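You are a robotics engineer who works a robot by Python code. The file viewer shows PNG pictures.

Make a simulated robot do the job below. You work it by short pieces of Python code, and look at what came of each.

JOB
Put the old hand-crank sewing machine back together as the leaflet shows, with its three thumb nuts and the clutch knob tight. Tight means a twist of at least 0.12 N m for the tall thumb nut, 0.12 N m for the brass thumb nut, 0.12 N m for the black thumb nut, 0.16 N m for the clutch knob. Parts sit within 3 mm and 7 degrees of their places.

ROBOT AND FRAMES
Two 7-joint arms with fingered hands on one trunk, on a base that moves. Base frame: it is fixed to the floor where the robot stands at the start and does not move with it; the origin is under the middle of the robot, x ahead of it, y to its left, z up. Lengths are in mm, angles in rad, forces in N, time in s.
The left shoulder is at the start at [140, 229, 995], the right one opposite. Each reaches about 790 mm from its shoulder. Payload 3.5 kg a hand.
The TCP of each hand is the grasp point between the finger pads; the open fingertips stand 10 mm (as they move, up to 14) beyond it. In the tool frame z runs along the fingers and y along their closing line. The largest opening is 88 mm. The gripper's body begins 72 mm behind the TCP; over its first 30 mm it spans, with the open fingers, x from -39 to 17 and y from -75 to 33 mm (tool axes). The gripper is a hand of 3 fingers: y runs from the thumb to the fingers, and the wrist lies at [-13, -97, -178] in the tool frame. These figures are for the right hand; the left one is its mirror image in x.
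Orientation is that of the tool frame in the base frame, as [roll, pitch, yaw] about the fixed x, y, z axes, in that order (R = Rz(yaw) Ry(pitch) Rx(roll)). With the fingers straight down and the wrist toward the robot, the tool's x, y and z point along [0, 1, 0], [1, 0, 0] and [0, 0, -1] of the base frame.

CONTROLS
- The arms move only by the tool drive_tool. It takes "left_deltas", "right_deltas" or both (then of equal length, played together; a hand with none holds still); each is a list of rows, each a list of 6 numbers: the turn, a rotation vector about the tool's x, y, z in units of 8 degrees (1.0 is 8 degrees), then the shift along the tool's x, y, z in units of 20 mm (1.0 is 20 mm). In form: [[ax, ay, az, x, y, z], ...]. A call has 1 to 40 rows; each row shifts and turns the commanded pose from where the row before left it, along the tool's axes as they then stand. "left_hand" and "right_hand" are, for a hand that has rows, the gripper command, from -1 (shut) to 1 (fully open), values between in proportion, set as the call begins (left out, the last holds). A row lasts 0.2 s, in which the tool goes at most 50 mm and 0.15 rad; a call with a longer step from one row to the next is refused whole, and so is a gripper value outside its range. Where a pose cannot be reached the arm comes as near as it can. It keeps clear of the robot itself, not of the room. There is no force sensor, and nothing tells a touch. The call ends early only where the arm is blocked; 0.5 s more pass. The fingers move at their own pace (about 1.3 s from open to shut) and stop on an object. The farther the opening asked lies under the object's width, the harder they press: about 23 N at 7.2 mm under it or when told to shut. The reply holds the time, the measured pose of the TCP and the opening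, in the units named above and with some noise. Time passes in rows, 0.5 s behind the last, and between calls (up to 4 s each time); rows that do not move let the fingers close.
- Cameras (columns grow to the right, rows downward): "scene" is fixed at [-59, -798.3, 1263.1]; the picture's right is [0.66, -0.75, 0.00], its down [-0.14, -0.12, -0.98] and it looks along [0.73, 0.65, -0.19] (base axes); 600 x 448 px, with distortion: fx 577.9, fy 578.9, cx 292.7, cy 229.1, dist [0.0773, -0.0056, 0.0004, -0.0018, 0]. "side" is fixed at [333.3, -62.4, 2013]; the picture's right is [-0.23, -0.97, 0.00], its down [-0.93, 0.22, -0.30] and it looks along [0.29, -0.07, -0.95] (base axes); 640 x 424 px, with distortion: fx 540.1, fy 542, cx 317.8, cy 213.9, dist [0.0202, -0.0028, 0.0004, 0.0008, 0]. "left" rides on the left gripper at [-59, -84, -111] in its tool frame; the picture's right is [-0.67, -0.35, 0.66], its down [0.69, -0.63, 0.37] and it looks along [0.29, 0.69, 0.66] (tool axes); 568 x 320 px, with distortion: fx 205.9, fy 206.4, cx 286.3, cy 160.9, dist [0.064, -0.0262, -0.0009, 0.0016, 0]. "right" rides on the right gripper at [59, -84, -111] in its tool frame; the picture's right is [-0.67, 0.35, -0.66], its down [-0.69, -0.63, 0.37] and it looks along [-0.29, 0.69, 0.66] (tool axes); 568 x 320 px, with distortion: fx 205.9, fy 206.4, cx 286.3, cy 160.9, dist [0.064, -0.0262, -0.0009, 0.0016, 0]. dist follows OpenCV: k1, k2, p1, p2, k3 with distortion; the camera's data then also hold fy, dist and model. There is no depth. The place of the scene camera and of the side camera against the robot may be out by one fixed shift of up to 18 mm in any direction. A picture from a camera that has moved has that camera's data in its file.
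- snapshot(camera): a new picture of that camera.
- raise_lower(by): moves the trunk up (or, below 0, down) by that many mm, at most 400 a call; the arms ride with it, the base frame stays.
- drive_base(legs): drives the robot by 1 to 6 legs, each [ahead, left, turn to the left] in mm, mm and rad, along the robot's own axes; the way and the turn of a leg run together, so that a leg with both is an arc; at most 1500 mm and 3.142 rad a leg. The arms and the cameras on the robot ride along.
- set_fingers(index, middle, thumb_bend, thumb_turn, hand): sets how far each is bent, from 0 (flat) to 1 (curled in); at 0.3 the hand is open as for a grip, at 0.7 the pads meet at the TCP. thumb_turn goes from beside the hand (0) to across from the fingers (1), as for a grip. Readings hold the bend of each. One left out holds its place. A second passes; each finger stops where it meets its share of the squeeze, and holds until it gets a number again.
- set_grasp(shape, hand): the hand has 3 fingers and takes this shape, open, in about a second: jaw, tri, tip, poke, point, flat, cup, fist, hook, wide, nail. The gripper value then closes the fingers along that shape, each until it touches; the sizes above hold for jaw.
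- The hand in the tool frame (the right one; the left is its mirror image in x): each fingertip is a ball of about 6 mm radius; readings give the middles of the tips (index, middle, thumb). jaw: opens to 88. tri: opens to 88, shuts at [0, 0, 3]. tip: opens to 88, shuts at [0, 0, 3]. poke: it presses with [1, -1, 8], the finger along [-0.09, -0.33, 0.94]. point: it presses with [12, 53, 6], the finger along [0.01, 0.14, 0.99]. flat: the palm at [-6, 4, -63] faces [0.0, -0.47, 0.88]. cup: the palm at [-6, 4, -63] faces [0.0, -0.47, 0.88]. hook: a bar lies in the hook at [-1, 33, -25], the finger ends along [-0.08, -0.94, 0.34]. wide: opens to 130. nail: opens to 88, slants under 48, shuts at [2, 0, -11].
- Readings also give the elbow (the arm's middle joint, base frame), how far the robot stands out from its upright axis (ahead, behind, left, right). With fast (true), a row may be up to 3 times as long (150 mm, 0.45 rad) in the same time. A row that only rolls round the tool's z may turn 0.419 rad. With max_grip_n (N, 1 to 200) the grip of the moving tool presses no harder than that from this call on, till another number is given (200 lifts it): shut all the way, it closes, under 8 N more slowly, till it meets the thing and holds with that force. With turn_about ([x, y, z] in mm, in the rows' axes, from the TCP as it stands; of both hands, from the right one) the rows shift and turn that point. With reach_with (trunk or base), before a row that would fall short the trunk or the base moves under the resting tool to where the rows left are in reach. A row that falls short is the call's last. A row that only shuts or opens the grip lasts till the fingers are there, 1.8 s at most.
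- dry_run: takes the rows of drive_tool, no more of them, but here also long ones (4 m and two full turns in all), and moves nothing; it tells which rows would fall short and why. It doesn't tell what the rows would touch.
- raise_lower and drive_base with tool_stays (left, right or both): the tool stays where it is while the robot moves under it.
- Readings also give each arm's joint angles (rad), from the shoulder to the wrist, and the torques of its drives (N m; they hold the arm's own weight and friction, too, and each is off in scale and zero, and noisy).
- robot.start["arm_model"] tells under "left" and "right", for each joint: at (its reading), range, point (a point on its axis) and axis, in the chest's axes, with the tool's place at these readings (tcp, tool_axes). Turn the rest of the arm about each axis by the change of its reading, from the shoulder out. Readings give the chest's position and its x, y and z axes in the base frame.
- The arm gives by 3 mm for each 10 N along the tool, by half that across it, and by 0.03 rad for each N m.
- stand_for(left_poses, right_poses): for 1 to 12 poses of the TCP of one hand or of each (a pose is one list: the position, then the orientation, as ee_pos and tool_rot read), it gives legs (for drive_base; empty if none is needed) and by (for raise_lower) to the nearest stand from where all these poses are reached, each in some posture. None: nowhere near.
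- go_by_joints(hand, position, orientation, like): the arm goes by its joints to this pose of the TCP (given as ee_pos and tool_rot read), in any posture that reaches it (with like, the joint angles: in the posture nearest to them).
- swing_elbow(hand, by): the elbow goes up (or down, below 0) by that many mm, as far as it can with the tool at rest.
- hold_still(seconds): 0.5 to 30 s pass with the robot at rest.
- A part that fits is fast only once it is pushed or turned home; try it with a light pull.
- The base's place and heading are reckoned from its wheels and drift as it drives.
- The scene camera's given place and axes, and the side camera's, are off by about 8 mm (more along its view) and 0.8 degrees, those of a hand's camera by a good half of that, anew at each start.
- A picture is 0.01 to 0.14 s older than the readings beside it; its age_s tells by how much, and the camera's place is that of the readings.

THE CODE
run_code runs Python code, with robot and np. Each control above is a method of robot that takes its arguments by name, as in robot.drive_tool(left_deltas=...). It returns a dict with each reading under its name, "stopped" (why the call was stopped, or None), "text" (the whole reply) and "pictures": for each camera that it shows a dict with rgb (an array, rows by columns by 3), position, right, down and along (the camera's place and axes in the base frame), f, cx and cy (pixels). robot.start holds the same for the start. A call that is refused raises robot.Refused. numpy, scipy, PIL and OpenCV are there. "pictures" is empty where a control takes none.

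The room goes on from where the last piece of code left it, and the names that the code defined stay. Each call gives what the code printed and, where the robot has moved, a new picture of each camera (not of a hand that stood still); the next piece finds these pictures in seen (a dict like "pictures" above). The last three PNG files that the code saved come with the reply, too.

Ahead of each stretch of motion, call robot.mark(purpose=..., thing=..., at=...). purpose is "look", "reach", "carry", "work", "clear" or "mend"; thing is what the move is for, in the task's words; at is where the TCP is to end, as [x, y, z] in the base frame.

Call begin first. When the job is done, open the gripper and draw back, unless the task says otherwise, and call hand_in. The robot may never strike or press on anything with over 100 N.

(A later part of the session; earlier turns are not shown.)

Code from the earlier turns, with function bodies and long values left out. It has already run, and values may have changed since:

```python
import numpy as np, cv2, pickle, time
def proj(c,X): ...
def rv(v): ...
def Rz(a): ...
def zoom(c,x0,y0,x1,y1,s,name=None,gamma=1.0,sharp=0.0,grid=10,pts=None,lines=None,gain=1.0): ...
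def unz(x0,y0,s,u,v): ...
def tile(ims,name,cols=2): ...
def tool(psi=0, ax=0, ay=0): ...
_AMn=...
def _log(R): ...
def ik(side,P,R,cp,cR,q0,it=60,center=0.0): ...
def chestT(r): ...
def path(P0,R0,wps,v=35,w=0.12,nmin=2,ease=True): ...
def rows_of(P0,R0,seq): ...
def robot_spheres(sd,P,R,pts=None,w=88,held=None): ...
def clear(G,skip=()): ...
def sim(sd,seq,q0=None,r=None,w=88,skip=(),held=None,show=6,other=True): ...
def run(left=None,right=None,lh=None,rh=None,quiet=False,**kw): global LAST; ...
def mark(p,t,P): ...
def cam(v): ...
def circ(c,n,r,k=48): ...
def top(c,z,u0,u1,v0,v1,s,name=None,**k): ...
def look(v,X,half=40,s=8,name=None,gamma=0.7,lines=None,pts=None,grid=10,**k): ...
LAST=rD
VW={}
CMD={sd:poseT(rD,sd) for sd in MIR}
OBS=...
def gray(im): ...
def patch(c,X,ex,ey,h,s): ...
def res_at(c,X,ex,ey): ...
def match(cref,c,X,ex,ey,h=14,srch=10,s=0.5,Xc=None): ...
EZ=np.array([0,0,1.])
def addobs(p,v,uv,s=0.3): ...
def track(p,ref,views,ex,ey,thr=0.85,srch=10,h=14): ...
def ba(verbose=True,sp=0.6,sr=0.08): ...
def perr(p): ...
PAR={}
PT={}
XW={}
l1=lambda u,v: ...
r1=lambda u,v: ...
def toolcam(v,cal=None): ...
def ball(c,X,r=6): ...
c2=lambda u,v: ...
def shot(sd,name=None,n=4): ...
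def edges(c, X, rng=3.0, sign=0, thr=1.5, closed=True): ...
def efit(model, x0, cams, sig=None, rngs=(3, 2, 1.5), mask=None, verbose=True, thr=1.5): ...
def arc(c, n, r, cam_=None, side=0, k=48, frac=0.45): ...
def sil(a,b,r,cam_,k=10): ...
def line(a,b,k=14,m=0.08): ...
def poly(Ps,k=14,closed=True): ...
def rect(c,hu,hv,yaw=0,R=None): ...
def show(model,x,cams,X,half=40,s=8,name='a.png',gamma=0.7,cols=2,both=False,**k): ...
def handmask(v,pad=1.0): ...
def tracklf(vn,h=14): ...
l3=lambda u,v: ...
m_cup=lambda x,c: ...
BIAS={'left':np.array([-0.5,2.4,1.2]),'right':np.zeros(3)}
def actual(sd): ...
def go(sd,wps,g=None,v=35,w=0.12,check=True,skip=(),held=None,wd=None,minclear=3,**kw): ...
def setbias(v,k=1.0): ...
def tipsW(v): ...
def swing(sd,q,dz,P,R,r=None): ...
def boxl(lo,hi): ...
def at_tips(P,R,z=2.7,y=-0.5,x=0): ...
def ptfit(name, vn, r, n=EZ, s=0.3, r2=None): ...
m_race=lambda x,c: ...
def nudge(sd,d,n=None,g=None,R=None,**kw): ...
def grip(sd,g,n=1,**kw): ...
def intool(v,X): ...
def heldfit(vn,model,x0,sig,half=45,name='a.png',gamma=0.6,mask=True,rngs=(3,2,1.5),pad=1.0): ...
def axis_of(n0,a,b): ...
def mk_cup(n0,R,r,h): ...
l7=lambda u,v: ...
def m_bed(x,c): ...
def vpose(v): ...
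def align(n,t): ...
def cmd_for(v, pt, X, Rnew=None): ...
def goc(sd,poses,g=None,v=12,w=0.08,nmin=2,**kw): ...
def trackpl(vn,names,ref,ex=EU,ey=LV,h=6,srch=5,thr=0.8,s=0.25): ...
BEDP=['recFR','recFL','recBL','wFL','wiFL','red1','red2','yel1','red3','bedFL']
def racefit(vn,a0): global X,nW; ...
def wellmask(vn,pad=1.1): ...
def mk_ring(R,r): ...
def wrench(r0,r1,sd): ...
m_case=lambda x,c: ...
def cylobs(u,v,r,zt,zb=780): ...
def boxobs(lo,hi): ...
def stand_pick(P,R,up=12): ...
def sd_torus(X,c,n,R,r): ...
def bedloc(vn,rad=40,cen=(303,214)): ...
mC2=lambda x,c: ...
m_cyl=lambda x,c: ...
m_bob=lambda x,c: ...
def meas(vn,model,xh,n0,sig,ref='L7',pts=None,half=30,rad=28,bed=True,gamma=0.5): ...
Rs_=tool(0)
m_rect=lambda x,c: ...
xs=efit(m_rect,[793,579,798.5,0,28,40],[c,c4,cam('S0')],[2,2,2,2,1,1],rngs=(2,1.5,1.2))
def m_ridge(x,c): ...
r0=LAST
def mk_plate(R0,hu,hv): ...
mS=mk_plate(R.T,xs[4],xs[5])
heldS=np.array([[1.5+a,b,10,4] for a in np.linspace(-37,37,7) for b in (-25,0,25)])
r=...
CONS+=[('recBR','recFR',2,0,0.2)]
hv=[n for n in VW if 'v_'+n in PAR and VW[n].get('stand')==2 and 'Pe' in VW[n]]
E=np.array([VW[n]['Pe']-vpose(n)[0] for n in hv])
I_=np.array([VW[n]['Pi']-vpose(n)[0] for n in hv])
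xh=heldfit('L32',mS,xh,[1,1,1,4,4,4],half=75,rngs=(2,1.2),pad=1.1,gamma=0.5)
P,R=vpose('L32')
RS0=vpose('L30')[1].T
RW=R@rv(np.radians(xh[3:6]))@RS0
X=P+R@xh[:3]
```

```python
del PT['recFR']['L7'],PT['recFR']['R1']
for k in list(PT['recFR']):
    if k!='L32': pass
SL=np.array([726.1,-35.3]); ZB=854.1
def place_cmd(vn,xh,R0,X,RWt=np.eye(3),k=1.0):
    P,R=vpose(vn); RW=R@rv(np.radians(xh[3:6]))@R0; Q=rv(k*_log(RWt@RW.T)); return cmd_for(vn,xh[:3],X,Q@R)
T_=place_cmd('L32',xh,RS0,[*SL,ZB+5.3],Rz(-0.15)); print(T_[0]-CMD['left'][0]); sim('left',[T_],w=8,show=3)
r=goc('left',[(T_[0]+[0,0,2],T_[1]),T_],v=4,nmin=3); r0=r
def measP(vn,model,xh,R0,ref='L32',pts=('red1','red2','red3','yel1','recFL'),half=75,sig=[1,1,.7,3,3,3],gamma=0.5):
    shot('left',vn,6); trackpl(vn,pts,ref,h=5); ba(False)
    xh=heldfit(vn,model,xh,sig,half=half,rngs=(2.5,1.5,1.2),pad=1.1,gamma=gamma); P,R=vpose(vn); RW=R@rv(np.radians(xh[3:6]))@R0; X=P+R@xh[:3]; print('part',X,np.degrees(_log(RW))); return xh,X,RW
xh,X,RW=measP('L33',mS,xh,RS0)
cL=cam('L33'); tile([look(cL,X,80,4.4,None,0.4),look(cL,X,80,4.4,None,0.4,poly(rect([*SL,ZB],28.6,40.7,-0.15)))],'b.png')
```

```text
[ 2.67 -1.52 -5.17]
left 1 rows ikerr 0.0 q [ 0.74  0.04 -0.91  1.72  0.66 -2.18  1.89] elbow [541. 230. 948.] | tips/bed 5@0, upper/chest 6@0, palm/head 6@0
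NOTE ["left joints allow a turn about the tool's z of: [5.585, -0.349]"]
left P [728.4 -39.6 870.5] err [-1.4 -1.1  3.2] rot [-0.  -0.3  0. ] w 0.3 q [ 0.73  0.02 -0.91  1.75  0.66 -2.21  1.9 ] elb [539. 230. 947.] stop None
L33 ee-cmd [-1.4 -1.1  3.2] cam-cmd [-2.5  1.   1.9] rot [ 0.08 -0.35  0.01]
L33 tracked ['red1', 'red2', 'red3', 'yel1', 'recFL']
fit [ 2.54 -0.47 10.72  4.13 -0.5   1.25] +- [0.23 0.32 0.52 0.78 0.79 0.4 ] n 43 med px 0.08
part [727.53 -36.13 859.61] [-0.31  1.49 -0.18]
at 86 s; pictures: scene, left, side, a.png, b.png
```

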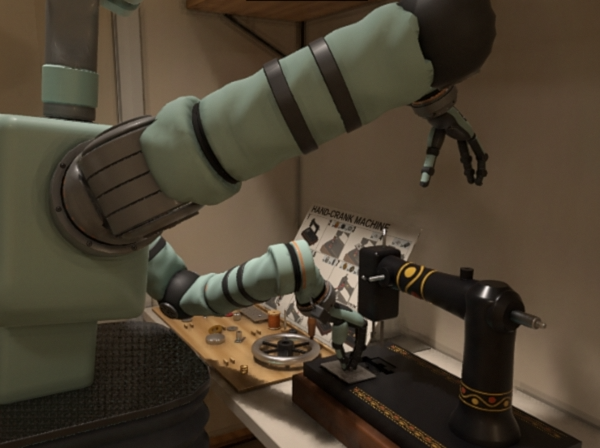

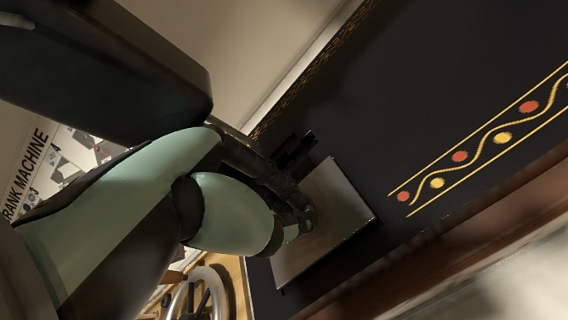

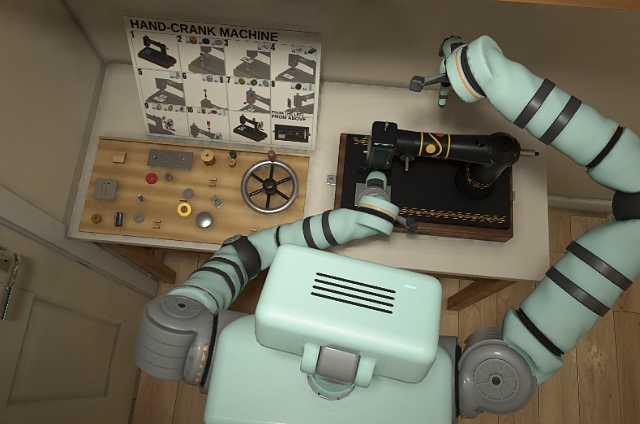

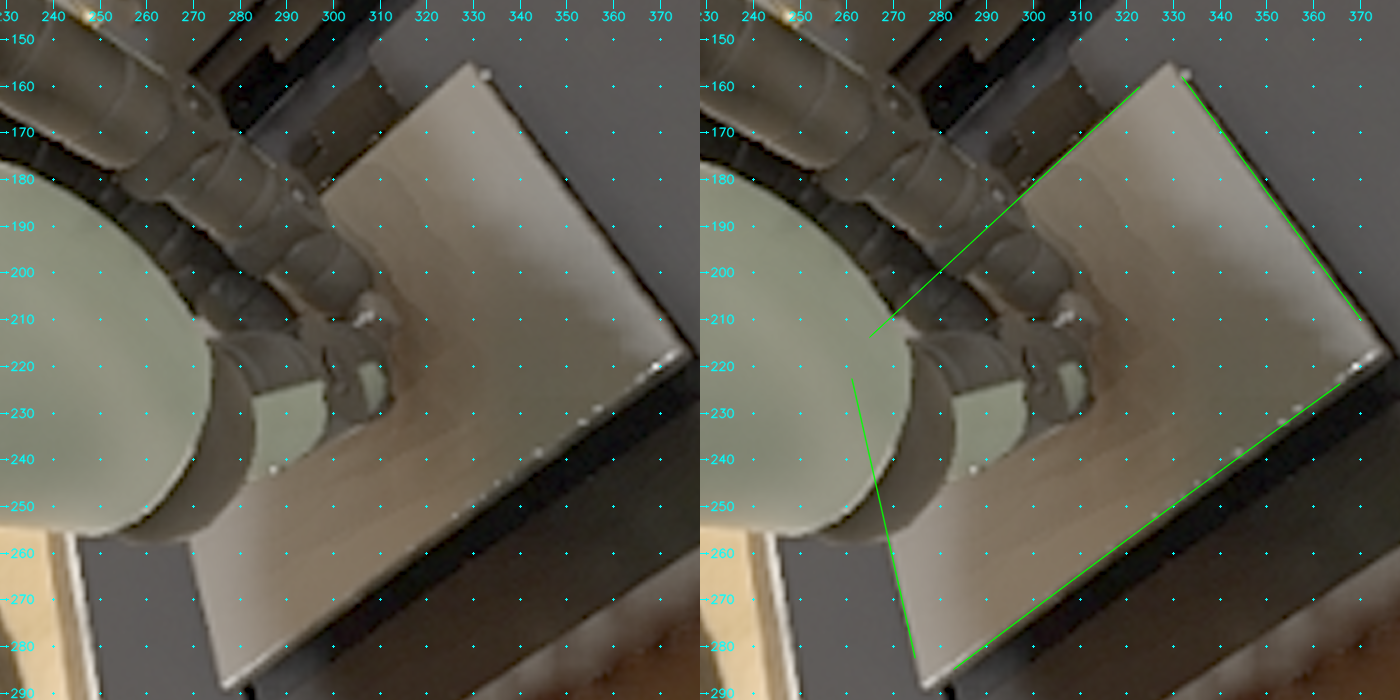

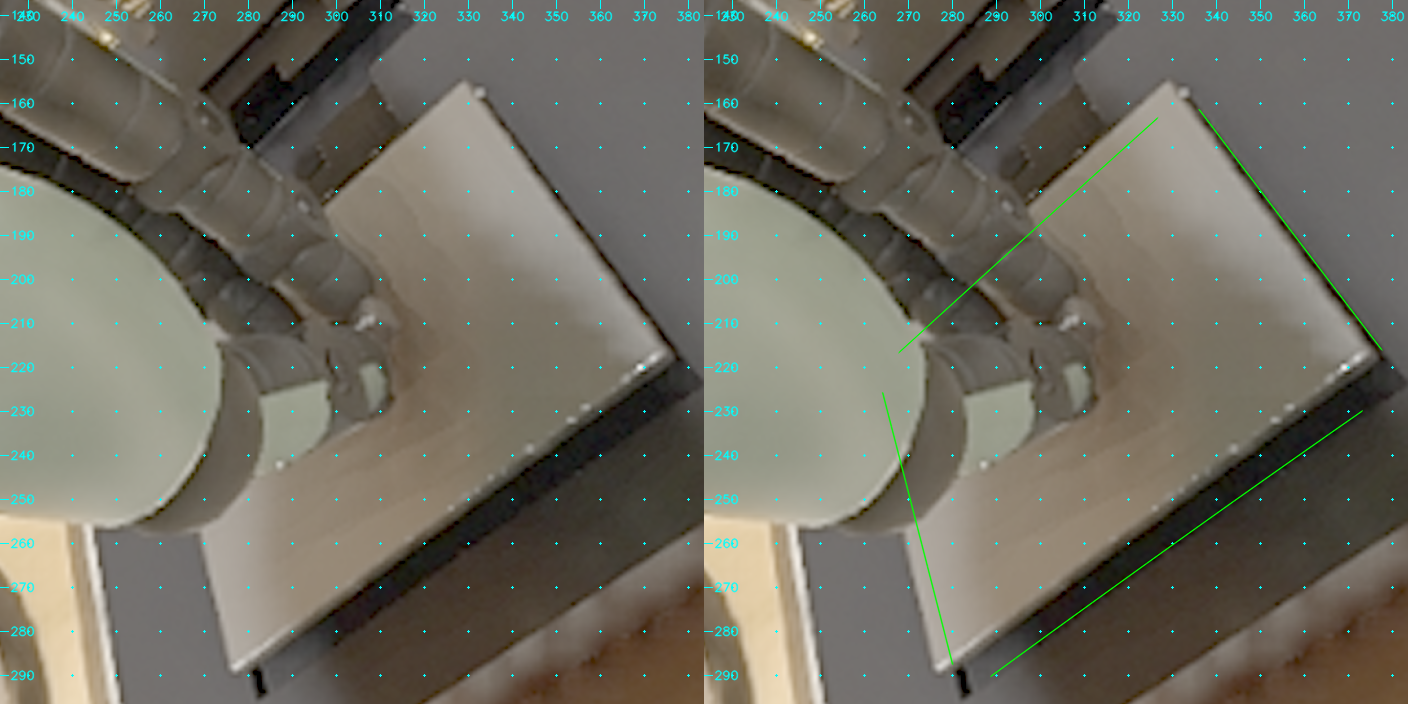

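```python
P,R=CMD['left']; d=np.array([-1.1,0.8,0])
r=run(left=[(P+d,R),(P+d+[0,0,-2],R),(P+d+[0,0,-4.5],R),(P+d+[0,0,-7],R)]); print(wrench(r0,r,'left'))
xh,X,RW=measP('L34',mS,xh,RS0)
cL=cam('L34'); tile([look(cL,X,80,4.4,None,0.4),look(cL,X,80,4.4,None,0.4,poly(rect([*SL,ZB],28.6,40.7,-0.15)))],'a.png')
```

```text
NOTE ["left joints allow a turn about the tool's z of: [5.585, -0.349]"]
left P [725.7 -37.7 865.8] err [-3.   0.   5.5] rot [-0.  -0.3  0. ] w 0.3 q [ 0.72  0.03 -0.92  1.74  0.65 -2.2   1.9 ] elb [534. 232. 947.] stop None
[ 1.76  0.17 10.33]
L34 ee-cmd [-3.   0.   5.5] cam-cmd [-1.1  1.2  4.9] rot [-0.01 -0.32  0.01]
L34 tracked ['red1', 'red2', 'red3', 'yel1']
fit [ 2.77  0.17 10.46  0.18 -1.28  1.83] +- [0.24 0.31 0.51 0.91 0.77 0.36] n 43 med px 0.06
part [727.43 -34.85 855.66] [-1.11 -2.45 -0.82]
at 87 s; pictures: scene, left, side, a.png
```

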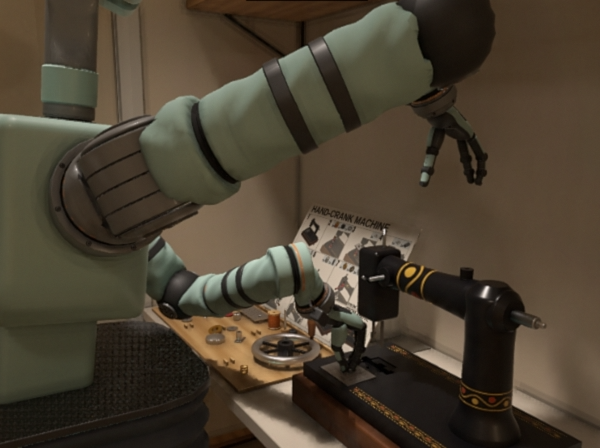

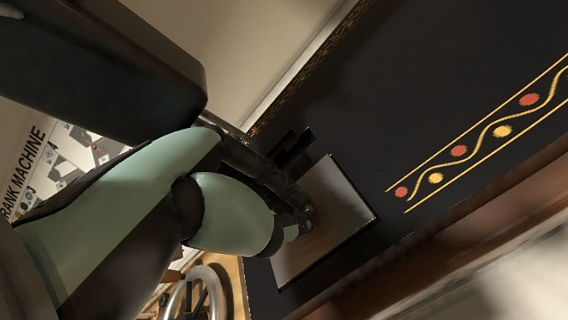

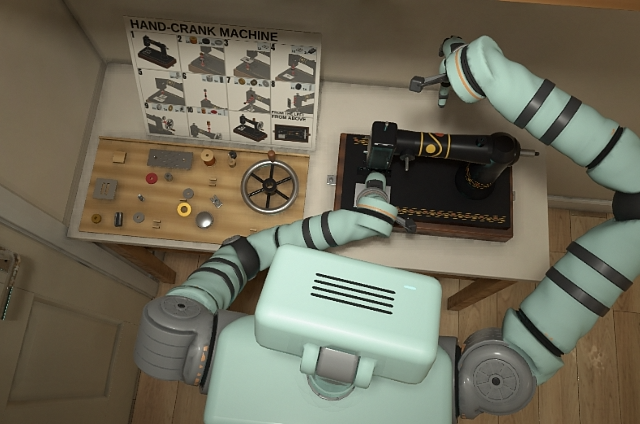

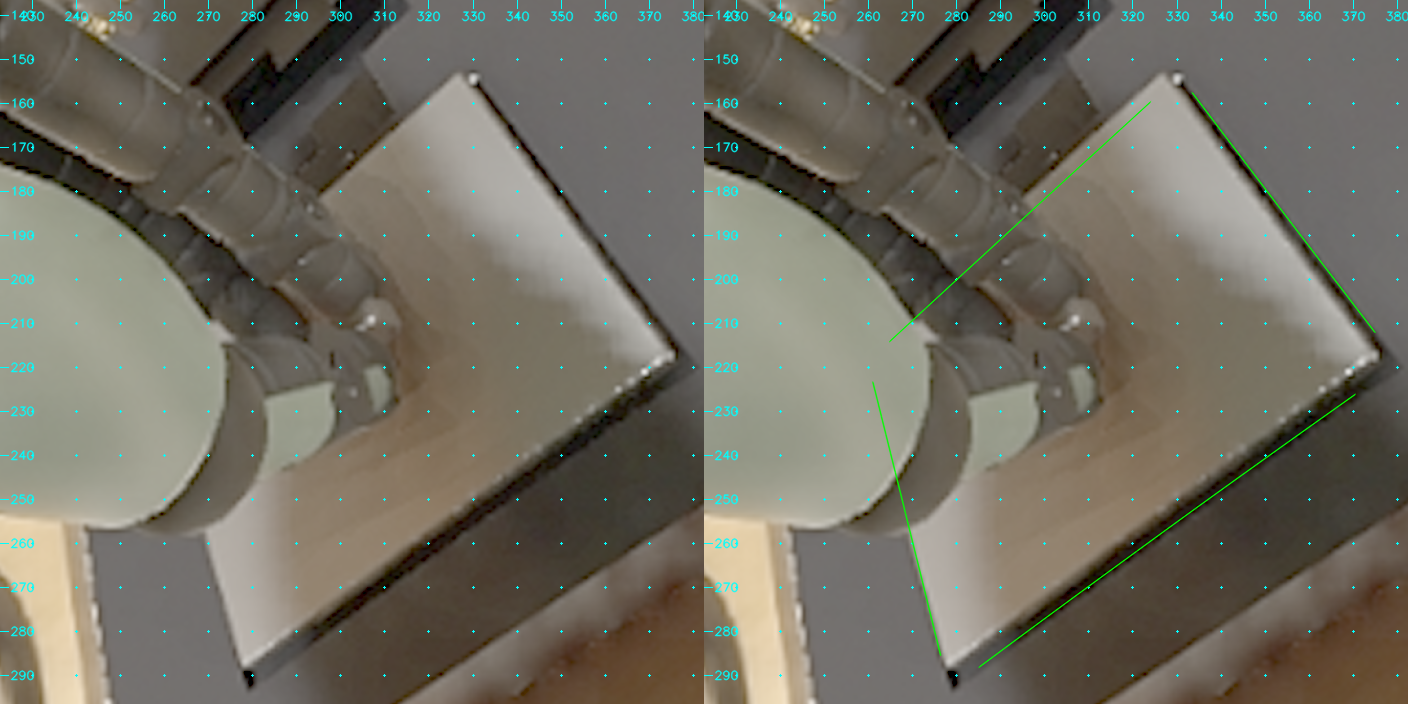

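```python
P,R=CMD['left']; R2_=Rz(0.5)@R
r=run(left=[(P+[-1,-0.2,1.5],R2_),(P+[-2.2,-0.3,1.3],R2_),(P+[-2.2,-0.3,0],R2_),(P+[-2.0,-0.3,-1],R2_)]); print(wrench(r0,r,'left'))
xh,X,RW=measP('L35',mS,xh,RS0)
cL=cam('L35'); tile([look(cL,X,80,4.4,None,0.4),look(cL,X,80,4.4,None,0.4,poly(rect([*SL,ZB],28.6,40.7,-0.15)))],'a.png')
```

```text
NOTE ["left joints allow a turn about the tool's z of: [5.585, -0.349]"]
left P [724.2 -38.4 864.9] err [-2.5 -0.4  5.6] rot [-0.  -0.5 -0. ] w 0.3 q [ 0.71  0.02 -0.92  1.75  0.64 -2.2   1.91] elb [534. 231. 944.] stop None
[ 2.79 -0.34 10.62]
L35 ee-cmd [-2.5 -0.4  5.6] cam-cmd [-2.3 -0.2  4.8] rot [-0.13 -0.42 -0.01]
L35 tracked ['red1', 'red2', 'red3', 'yel1']
fit [ 2.96  0.11 10.69  2.56 -0.85  1.87] +- [0.22 0.3  0.5  0.78 0.71 0.35] n 43 med px 0.08
part [724.96 -35.28 853.97] [-0.82 -0.16 -0.37]
at 88 s; pictures: scene, side, a.png
```

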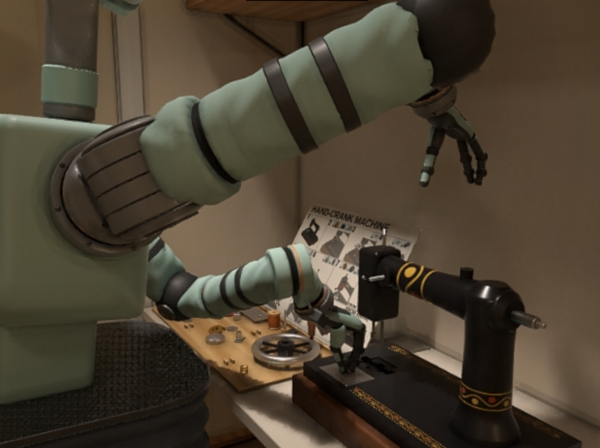

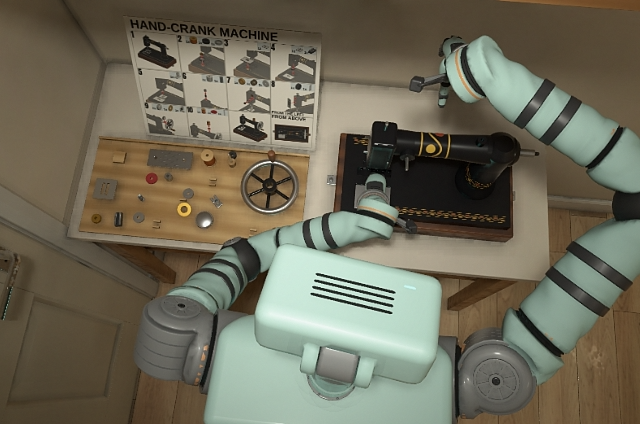

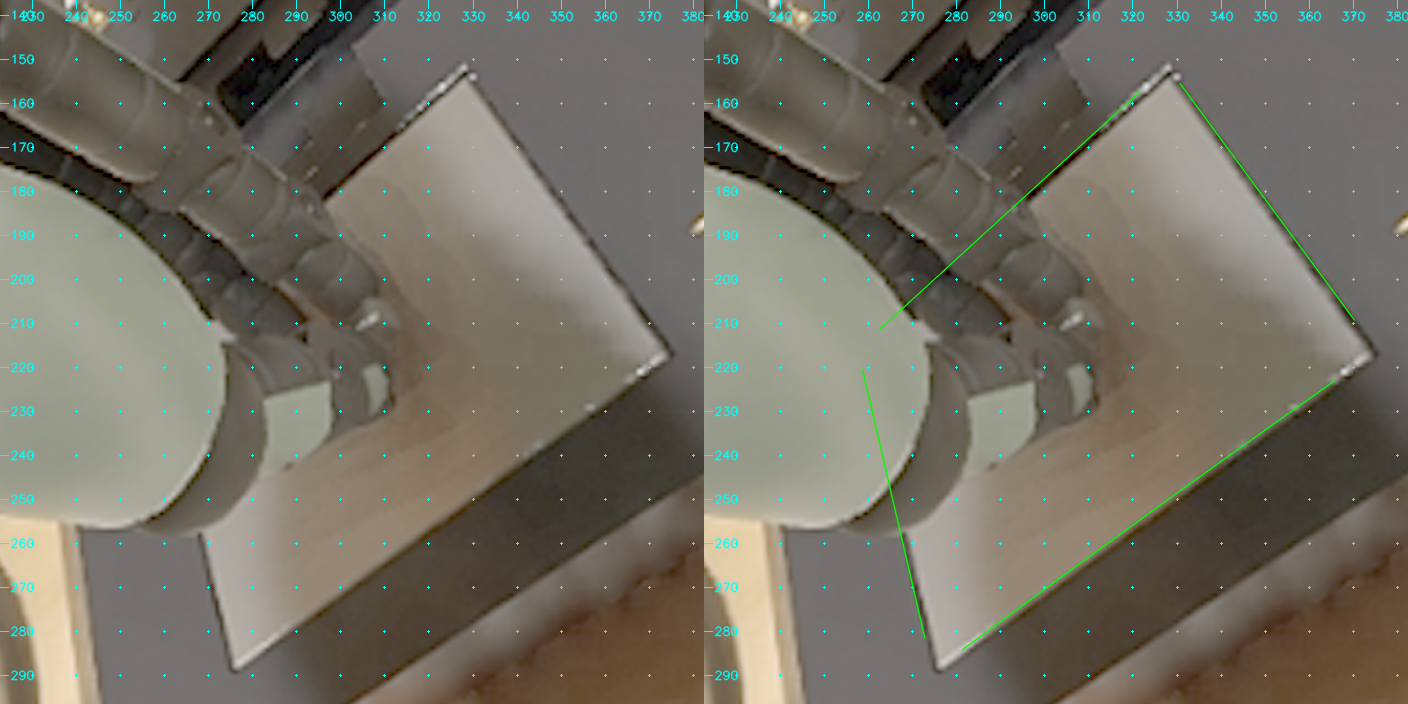

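```python
tile([top(n,ZB,750,825,-85,15,7,gamma=0.45,gain=1.6) for n in ('L32','L35','L14','L28','R1','L1')],'a.png',2)
```

```text
at 88 s; pictures: a.png
```

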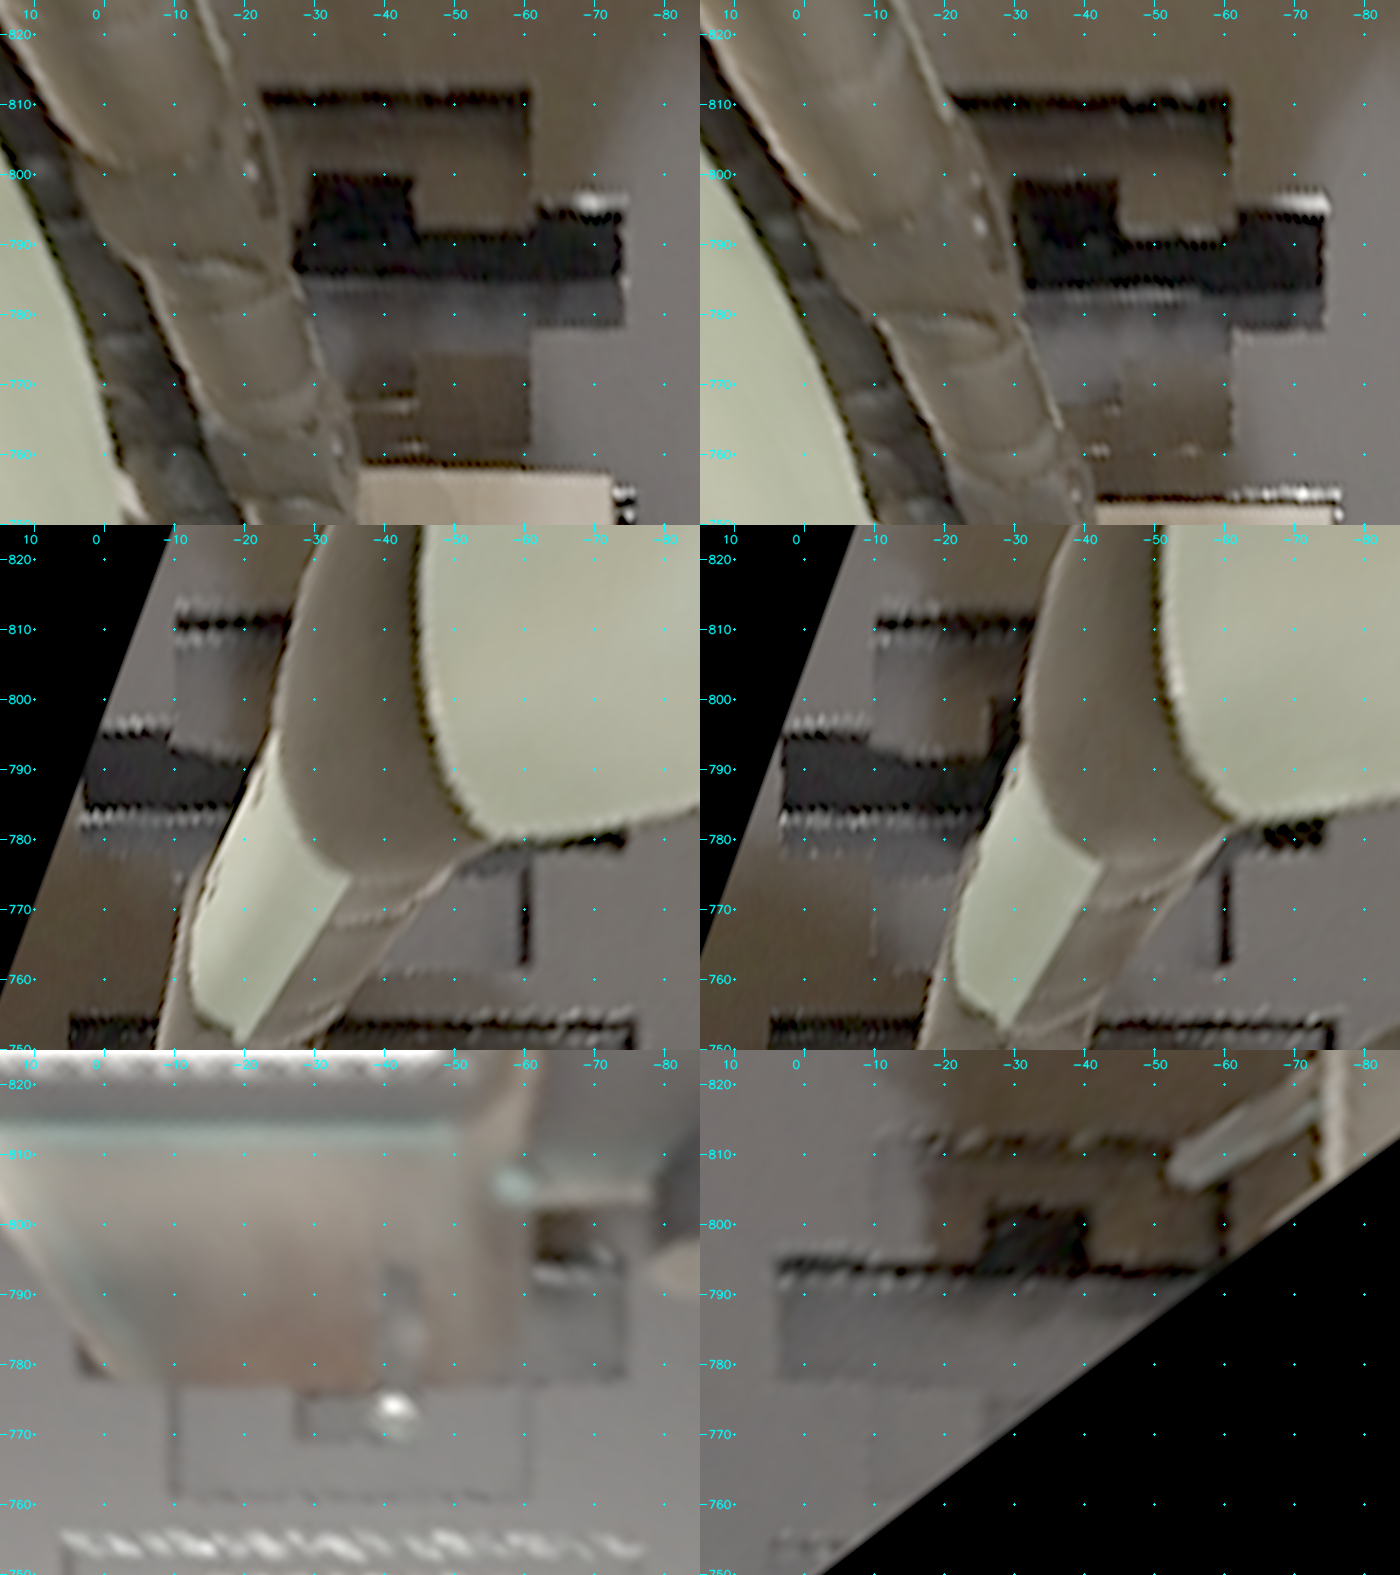

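```python
OBS['slideknob']=boxobs([722.5,-46,850],[729,-25,862]); OBS['bed']=boxobs([685,-352,770],[879,34,854])
def trial(al,show=4,q0=None,dz=0):
    Rp_=tool(98,0,-al); Rq=tool(90,0,-al); P0,R0=CMD['left']
    s1=path(P0,R0,[([715,-25,895],tool(0)),([690,150,905],tool(20,0,-10)),([660,450,880],tool(75,0,-al*0.8)),([637,549,830],Rp_),([637,549,797],Rp_)],v=40)
    q,_,Q=sim('left',s1,q0,w=26,show=show,skip=('dog','table','slideknob','bed')); print(Q.min(0),Q.max(0))
    s2=path(*s1[-1],[([637,549,850],Rp_),([680,300,890],Rq),([700,40,900],Rq),([745,-35,880],Rq),([786.6,-35.3,868],Rq),([786.6,-35.3,854],Rq)],v=35)
    q,_,Q=sim('left',s2,q,w=14,show=6,skip=('dog','table','bed')); print(Q.min(0),Q.max(0))
    return s1,s2
for al in (35,45): s1,s2=trial(al)
allr=rows_of(*CMD['left'],s1+s2)
sub=(s1[1::2]+[s1[-1]]+s2[1::2]+[s2[-1]]); print(robot.dry_run(left_deltas=rows_of(*CMD['left'],sub))['text'],len(sub))
```

```text
left 20 rows ikerr 0.9 q [-0.25  0.24  0.36  2.04  0.13 -1.4   2.13] elbow [265. 356. 903.] | elbow/column 1@1, upper/chest 2@1, fore/column 3@2, fingers/head 8@0
[-0.25  0.01 -0.86  1.79  0.13 -2.47  1.76] [ 0.7   0.39  0.41  2.48  0.79 -1.4   2.13]
left 22 rows ikerr 54.3 q [ 0.56 -0.37 -0.53  1.29 -0.17 -2.15  2.97] elbow [472. 133. 943.] | upper/chest -85@15, fore/chest -83@12, elbow/chest -82@15, elbow/column -81@12, fore/column -73@12, upper/column -73@12
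[-0.24 -0.37 -0.71  1.29 -0.52 -2.48  2.08] [ 0.57  0.24  0.44  2.39  0.29 -1.49  2.97]
left 20 rows ikerr 4.6 q [-0.28  0.09  0.44  2.02 -0.03 -1.08  2.02] elbow [257. 313. 896.] | elbow/column 1@1, upper/chest 2@1, fore/column 3@2, fingers/head 8@0
[-0.29  0.01 -0.86  1.79 -0.03 -2.48  1.44] [ 0.7   0.44  0.47  2.48  0.79 -1.08  2.02]
left 22 rows ikerr 50.2 q [ 0.46 -0.37 -0.58  1.34 -0.39 -1.99  2.97] elbow [449. 137. 931.] | fore/chest -94@11, upper/chest -87@16, elbow/chest -82@17, elbow/column -78@9, fore/column -70@9, upper/column -70@9
[-0.27 -0.37 -0.77  1.34 -0.74 -2.23  1.98] [ 0.47  0.11  0.49  2.4   0.14 -1.16  2.97]
left hand would fall short: row 5, 6, 18, 19, 20, 21, 22, 23 (row 5: the arm would meet the robot's body; short by 31.0 mm and 0.105 rad; another posture of the arm reaches the last pose; with reach_with the robot looks for a place from which the rows are in reach)
left fingertips at the last pose, as now bent (base frame): [[738.0, -285.0, 857.0], [729.0, -281.0, 847.0], [729.0, -296.0, 855.0]] 23
at 88 s; pictures: scene, side
```

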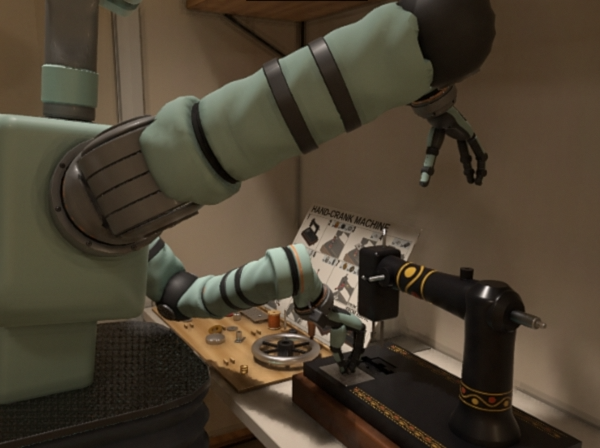

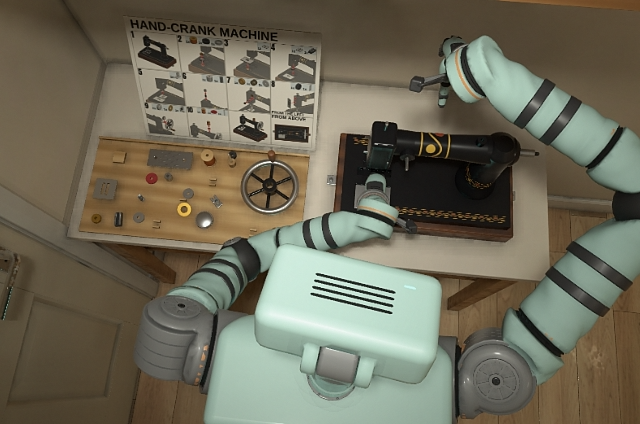

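```python
def postures(sd,P,R,r=None,n=60,w=20,skip=(),seed=0,pr=True,other=False):
    r=r or LAST; cp,cR=chestT(r); rg=_AMn[sd]['rng']; rr=np.random.default_rng(seed); out=[]
    for i in range(n):
        q,e,ea,pts=ik(sd,np.array(P,float),R,cp,cR,rr.uniform(rg[:,0]*0.8,rg[:,1]*0.9),50,0.0)
        if e+ea>1: continue
        if any(np.abs(q-o[0]).max()<0.35 for o in out): continue
        cl=clear(robot_spheres(sd,np.array(P,float),R,pts,w),skip); ca={k:v for k,v in cl.items() if k[0] in('wrist','fore','elbow','upper')}; k=min(ca,key=ca.get)
        out.append((q,np.minimum(q-rg[:,0],rg[:,1]-q).min(),ca[k],k,pts[3]))
    out.sort(key=lambda o:(np.sign(o[0][5]),o[4][2]))
    if pr:
        ch={k:v for k,v in cl.items() if k[0] not in('wrist','fore','elbow','upper')}; print(' hand:',[(k,round(v)) for k,v in sorted(ch.items(),key=lambda kv:kv[1])[:4]])
        for o in out:
            if o[2]>-8: print('  ',o[0],'lim %.2f'%o[1],'clr %.0f'%o[2],o[3],o[4].round())
    return out
for nm,P,R,sk in (('A place',[786.6,-35.3,855],tool(90,0,-42),('bed',)),('A pick',[637,549,797],tool(98,0,-42),('table','dog')),('A pick plate',[707,594,800],tool(90,0,-42),('table','nplate')),
   ('F place',[786.6,-35.3,855],tool(-90,0,42),('bed',)),('F pick',[637,549,797],tool(98,0,42),('table','dog')),('F pick plate',[707,594,800],tool(90,0,42),('table','nplate'))):
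    print(nm); postures('left',P,R,n=80,skip=sk)
```

```text
A place
 hand: [(('cam', 'marm'), 3), (('tips', 'plinth'), 8), (('fingers', 'plinth'), 12), (('palm', 'slideknob'), 14)]
A pick
 hand: [(('fingers', 'bnut'), 14), (('tips', 'bnut'), 18), (('tips', 'nplate'), 34), (('fingers', 'nplate'), 38)]
   [-0.28  0.16  0.39  2.03  0.01 -1.19  2.09] lim 0.48 clr 17 ('upper', 'chest') [255. 334. 900.]
   [-0.36  0.45  0.19  2.02  0.06 -1.3   2.48] lim 0.49 clr 17 ('upper', 'chest') [237. 409. 934.]
   [-0.39  0.85 -0.08  2.02  0.18 -1.45  2.97] lim 0.03 clr 17 ('upper', 'chest') [ 255.  499. 1001.]
   [ 1.3  -0.11  2.49  2.04  0.58 -1.09 -0.31] lim 0.07 clr -1 ('upper', 'chest') [ 617.  193. 1044.]
   [-0.26  1.24 -0.44  2.03  0.33 -1.54 -2.84] lim 0.16 clr 17 ('upper', 'chest') [ 314.  555. 1077.]
   [-0.02  1.43 -0.81  2.04  0.4  -1.57 -2.58] lim 0.42 clr 17 ('upper', 'chest') [ 363.  569. 1118.]
   [ 1.11  1.46 -2.23  2.05  0.5  -1.58 -2.02] lim 0.33 clr 13 ('upper', 'chest') [ 489.  545. 1184.]
   [-0.18 -0.04  0.58  2.04  2.55  1.1  -1.95] lim 0.31 clr 14 ('elbow', 'chest') [285. 278. 887.]
   [-0.33  0.29  0.3   2.03  2.49  1.24 -1.56] lim 0.38 clr 17 ('upper', 'chest') [244. 368. 913.]
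   [-0.39  0.75 -0.01  2.02  2.48  1.41 -1.1 ] lim 0.38 clr 17 ('upper', 'chest') [246. 478. 982.]
   [-0.32  1.13 -0.32  2.03  2.54  1.52 -0.72] lim 0.32 clr 17 ('upper', 'chest') [ 293.  543. 1055.]
   [ 0.33  1.52 -1.26  2.06  2.65  1.58 -0.18] lim 0.21 clr 16 ('upper', 'chest') [ 405.  569. 1146.]
   [ 1.12  1.46 -2.24  2.05  2.71  1.58  0.18] lim 0.15 clr 13 ('upper', 'chest') [ 490.  545. 1184.]
A pick plate
 hand: [(('palm', 'bnut'), 23), (('fingers', 'bnut'), 29), (('fingers', 'dog'), 31), (('palm', 'dog'), 34)]
   [ 0.22 -0.06  0.97  1.79  0.21 -1.02  1.17] lim 0.34 clr 11 ('elbow', 'chest') [401. 275. 885.]
   [-0.11  0.36  0.43  1.78  0.19 -1.08  1.93] lim 0.74 clr 17 ('upper', 'chest') [311. 393. 907.]
   [ 0.72 -0.2   1.63  1.8   0.29 -1.01  0.47] lim 0.20 clr -8 ('elbow', 'column') [517. 217. 934.]
   [-0.22  0.84  0.03  1.77  0.24 -1.13  2.59] lim 0.41 clr 17 ('upper', 'chest') [299. 500. 988.]
   [-0.18  1.13 -0.26  1.77  0.27 -1.16  2.96] lim 0.04 clr 17 ('upper', 'chest') [ 325.  545. 1050.]
   [ 1.35  0.15  2.49  1.78  0.39 -1.07 -0.5 ] lim 0.07 clr 12 ('upper', 'chest') [ 644.  263. 1076.]
   [ 0.02  1.39 -0.67  1.78  0.3  -1.17 -2.96] lim 0.04 clr 17 ('upper', 'chest') [ 370.  566. 1109.]
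   [ 1.32  1.4  -2.44  1.78  0.31 -1.18 -2.16] lim 0.13 clr 12 ('upper', 'chest') [ 515.  532. 1202.]
   [ 0.38 -0.14  1.18  1.8   2.83  1.01 -2.75] lim 0.03 clr -4 ('elbow', 'chest') [439. 248. 895.]
   [-0.18  0.56  0.26  1.77  2.75  1.1  -1.53] lim 0.11 clr 17 ('upper', 'chest') [297. 442. 936.]
   [-0.22  0.95 -0.07  1.77  2.77  1.14 -1.03] lim 0.09 clr 17 ('upper', 'chest') [ 306.  519. 1011.]
   [-0.06  1.32 -0.53  1.78  2.8   1.16 -0.55] lim 0.06 clr 17 ('upper', 'chest') [ 356.  562. 1093.]
   [ 1.23  1.45 -2.31  1.79  2.8   1.18  0.27] lim 0.06 clr 12 ('upper', 'chest') [ 501.  540. 1197.]
F place
 hand: [(('palm', 'head'), 0), (('palm', 'bars'), 6), (('tips', 'plinth'), 11), (('fingers', 'plinth'), 15)]
   [ 0.55  0.15 -0.69  1.71  0.65 -1.16 -0.55] lim 0.55 clr 16 ('upper', 'chest') [506. 280. 922.]
   [ 0.87  0.43 -1.08  1.73  0.61 -0.98 -0.06] lim 0.78 clr 14 ('upper', 'chest') [584. 333. 993.]
   [ 1.13  0.52 -1.4   1.74  0.52 -0.86  0.32] lim 0.78 clr 13 ('upper', 'chest') [ 628.  337. 1060.]
   [ 1.36  0.53 -1.67  1.74  0.4  -0.79  0.67] lim 0.78 clr 12 ('upper', 'chest') [ 654.  320. 1118.]
   [ 1.61  0.47 -1.96  1.73  0.24 -0.74  1.11] lim 0.61 clr 10 ('upper', 'chest') [ 668.  283. 1179.]
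   [ 1.81  0.35 -2.2   1.72  0.1  -0.75  1.53] lim 0.37 clr 8 ('upper', 'chest') [ 667.  235. 1224.]
   [ 1.85  0.32 -2.25  1.72  2.82  0.76 -1.92] lim 0.04 clr 6 ('upper', 'chest') [ 665.  224. 1233.]
F pick
 hand: [(('fingers', 'bnut'), 10), (('fingers', 'spring'), 14), (('tips', 'bnut'), 18), (('fingers', 'nplate'), 19)]
   [ 0.56  0.17  0.71  1.24 -0.13 -2.45  1.62] lim 0.41 clr 16 ('upper', 'chest') [511. 323. 930.]
   [ 0.8  -0.    1.2   1.25 -0.88 -1.95  1.22] lim 0.40 clr 13 ('upper', 'chest') [557. 265. 958.]
   [ 1.01 -0.04  1.58  1.25 -1.32 -1.63  1.1 ] lim 0.36 clr 8 ('upper', 'chest') [593. 241. 996.]
   [ 0.68  1.1  -0.99  1.25  2.01 -2.58  2.79] lim 0.21 clr 15 ('upper', 'chest') [ 509.  509. 1073.]
   [ 1.39  0.11  2.3   1.24 -2.18 -1.17  1.19] lim 0.27 clr 11 ('upper', 'chest') [ 648.  250. 1088.]
   [ 1.27  1.13 -2.05  1.25  2.16 -1.85  2.47] lim 0.52 clr 12 ('upper', 'chest') [ 576.  483. 1159.]
   [ 1.49  0.97 -2.53  1.24  2.35 -1.54  2.29] lim 0.03 clr 11 ('upper', 'chest') [ 613.  443. 1184.]
   [0.47 0.31 0.47 1.23 1.11 2.78 2.71] lim 0.08 clr 16 ('upper', 'chest') [493. 360. 930.]
   [0.61 0.12 0.83 1.24 1.1  2.31 2.93] lim 0.07 clr 15 ('upper', 'chest') [522. 306. 934.]
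   [ 0.61  1.06 -0.84  1.24  2.82  2.72 -2.62] lim 0.04 clr 15 ('upper', 'chest') [ 501.  506. 1057.]
   [ 1.46  0.19  2.47  1.24  0.12  1.1  -2.44] lim 0.09 clr 11 ('upper', 'chest') [ 657.  264. 1113.]
   [ 0.98  1.18 -1.52  1.25 -2.62  2.18 -2.06] lim 0.24 clr 14 ('upper', 'chest') [ 541.  505. 1121.]
   [ 1.26  1.13 -2.03  1.25 -2.17  1.86 -1.85] lim 0.53 clr 12 ('upper', 'chest') [ 575.  484. 1158.]
   [ 1.48  0.98 -2.53  1.24 -1.7   1.54 -1.75] lim 0.04 clr 11 ('upper', 'chest') [ 613.  444. 1184.]
F pick plate
 hand: [(('cam', 'fplate'), 28), (('cam', 'leaflet'), 33), (('fingers', 'riser1'), 35), (('palm', 'riser1'), 40)]
   [ 0.73  0.42  0.53  0.77 -0.08 -2.21  1.59] lim 0.66 clr 15 ('upper', 'chest') [560. 375. 985.]
   [ 0.83  0.3   0.94  0.77 -0.63 -1.98  1.37] lim 0.70 clr 15 ('upper', 'chest') [579. 344. 991.]
   [ 0.69  0.54  0.2   0.76  0.38 -2.35  1.8 ] lim 0.51 clr 15 ('upper', 'chest') [550. 403. 992.]
   [ 0.93  0.24  1.22  0.78 -0.98 -1.81  1.27] lim 0.64 clr 14 ('upper', 'chest') [ 594.  327. 1003.]
   [ 1.04  0.22  1.54  0.78 -1.37 -1.64  1.21] lim 0.62 clr 13 ('upper', 'chest') [ 611.  314. 1023.]
   [ 0.77  0.85 -0.69  0.77  1.34 -2.37  2.16] lim 0.49 clr 15 ('upper', 'chest') [ 551.  456. 1042.]
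   [ 1.3   0.31  2.27  0.77 -2.26 -1.34  1.3 ] lim 0.29 clr 12 ('upper', 'chest') [ 642.  317. 1080.]
   [ 0.94  0.96 -1.26  0.78  1.7  -2.15  2.18] lim 0.71 clr 14 ('upper', 'chest') [ 568.  465. 1081.]
   [ 1.23  0.94 -2.06  0.78  2.13 -1.79  2.07] lim 0.50 clr 12 ('upper', 'chest') [ 602.  445. 1124.]
   [ 1.34  0.86 -2.45  0.77  2.37 -1.61  1.97] lim 0.12 clr 12 ('upper', 'chest') [ 619.  424. 1136.]
   [ 0.71  0.78 -0.44  0.77  2.42  2.43 -2.89] lim 0.11 clr 15 ('upper', 'chest') [ 546.  446. 1025.]
   [ 1.09  0.22  1.65  0.78  0.7   1.58 -2.87] lim 0.13 clr 13 ('upper', 'chest') [ 617.  311. 1031.]
   [ 0.78  0.87 -0.74  0.77  2.77  2.35 -2.73] lim 0.09 clr 15 ('upper', 'chest') [ 552.  458. 1046.]
   [ 1.26  0.28  2.14  0.77  0.26  1.38 -2.66] lim 0.34 clr 12 ('upper', 'chest') [ 638.  313. 1070.]
   [ 1.35  0.37  2.47  0.77 -0.1   1.3  -2.49] lim 0.09 clr 12 ('upper', 'chest') [ 646.  326. 1096.]
   [ 1.04  0.98 -1.52  0.78 -2.67  2.04 -2.35] lim 0.19 clr 14 ('upper', 'chest') [ 578.  462. 1097.]
   [ 1.24  0.93 -2.1   0.78 -2.09  1.77 -2.18] lim 0.47 clr 12 ('upper', 'chest') [ 603.  443. 1125.]
   [ 1.36  0.83 -2.53  0.77 -1.64  1.57 -2.13] lim 0.04 clr 12 ('upper', 'chest') [ 622.  419. 1137.]
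at 88 s; pictures: none, as the robot has not moved
```

```python
def barl(c,u,v,z0,z1,r): return sil([u,v,z0],[u,v,z1],r,c)+[circ([u,v,z0],EZ,r,24)]
ims=[]
for n,h in (('L27',45),('L21',45),('L7',45),('C0',22),('L1',22),('L35',45)):
    c=cam(n); ims.append(look(c,[787,-35,905],h,270/h,None,0.5,barl(c,795,-35.3,885,945,3.5)+barl(c,779,-35.3,915,945,3),gain=1.3))
tile(ims,'a.png',3)
```

```text
at 88 s; pictures: a.png
```

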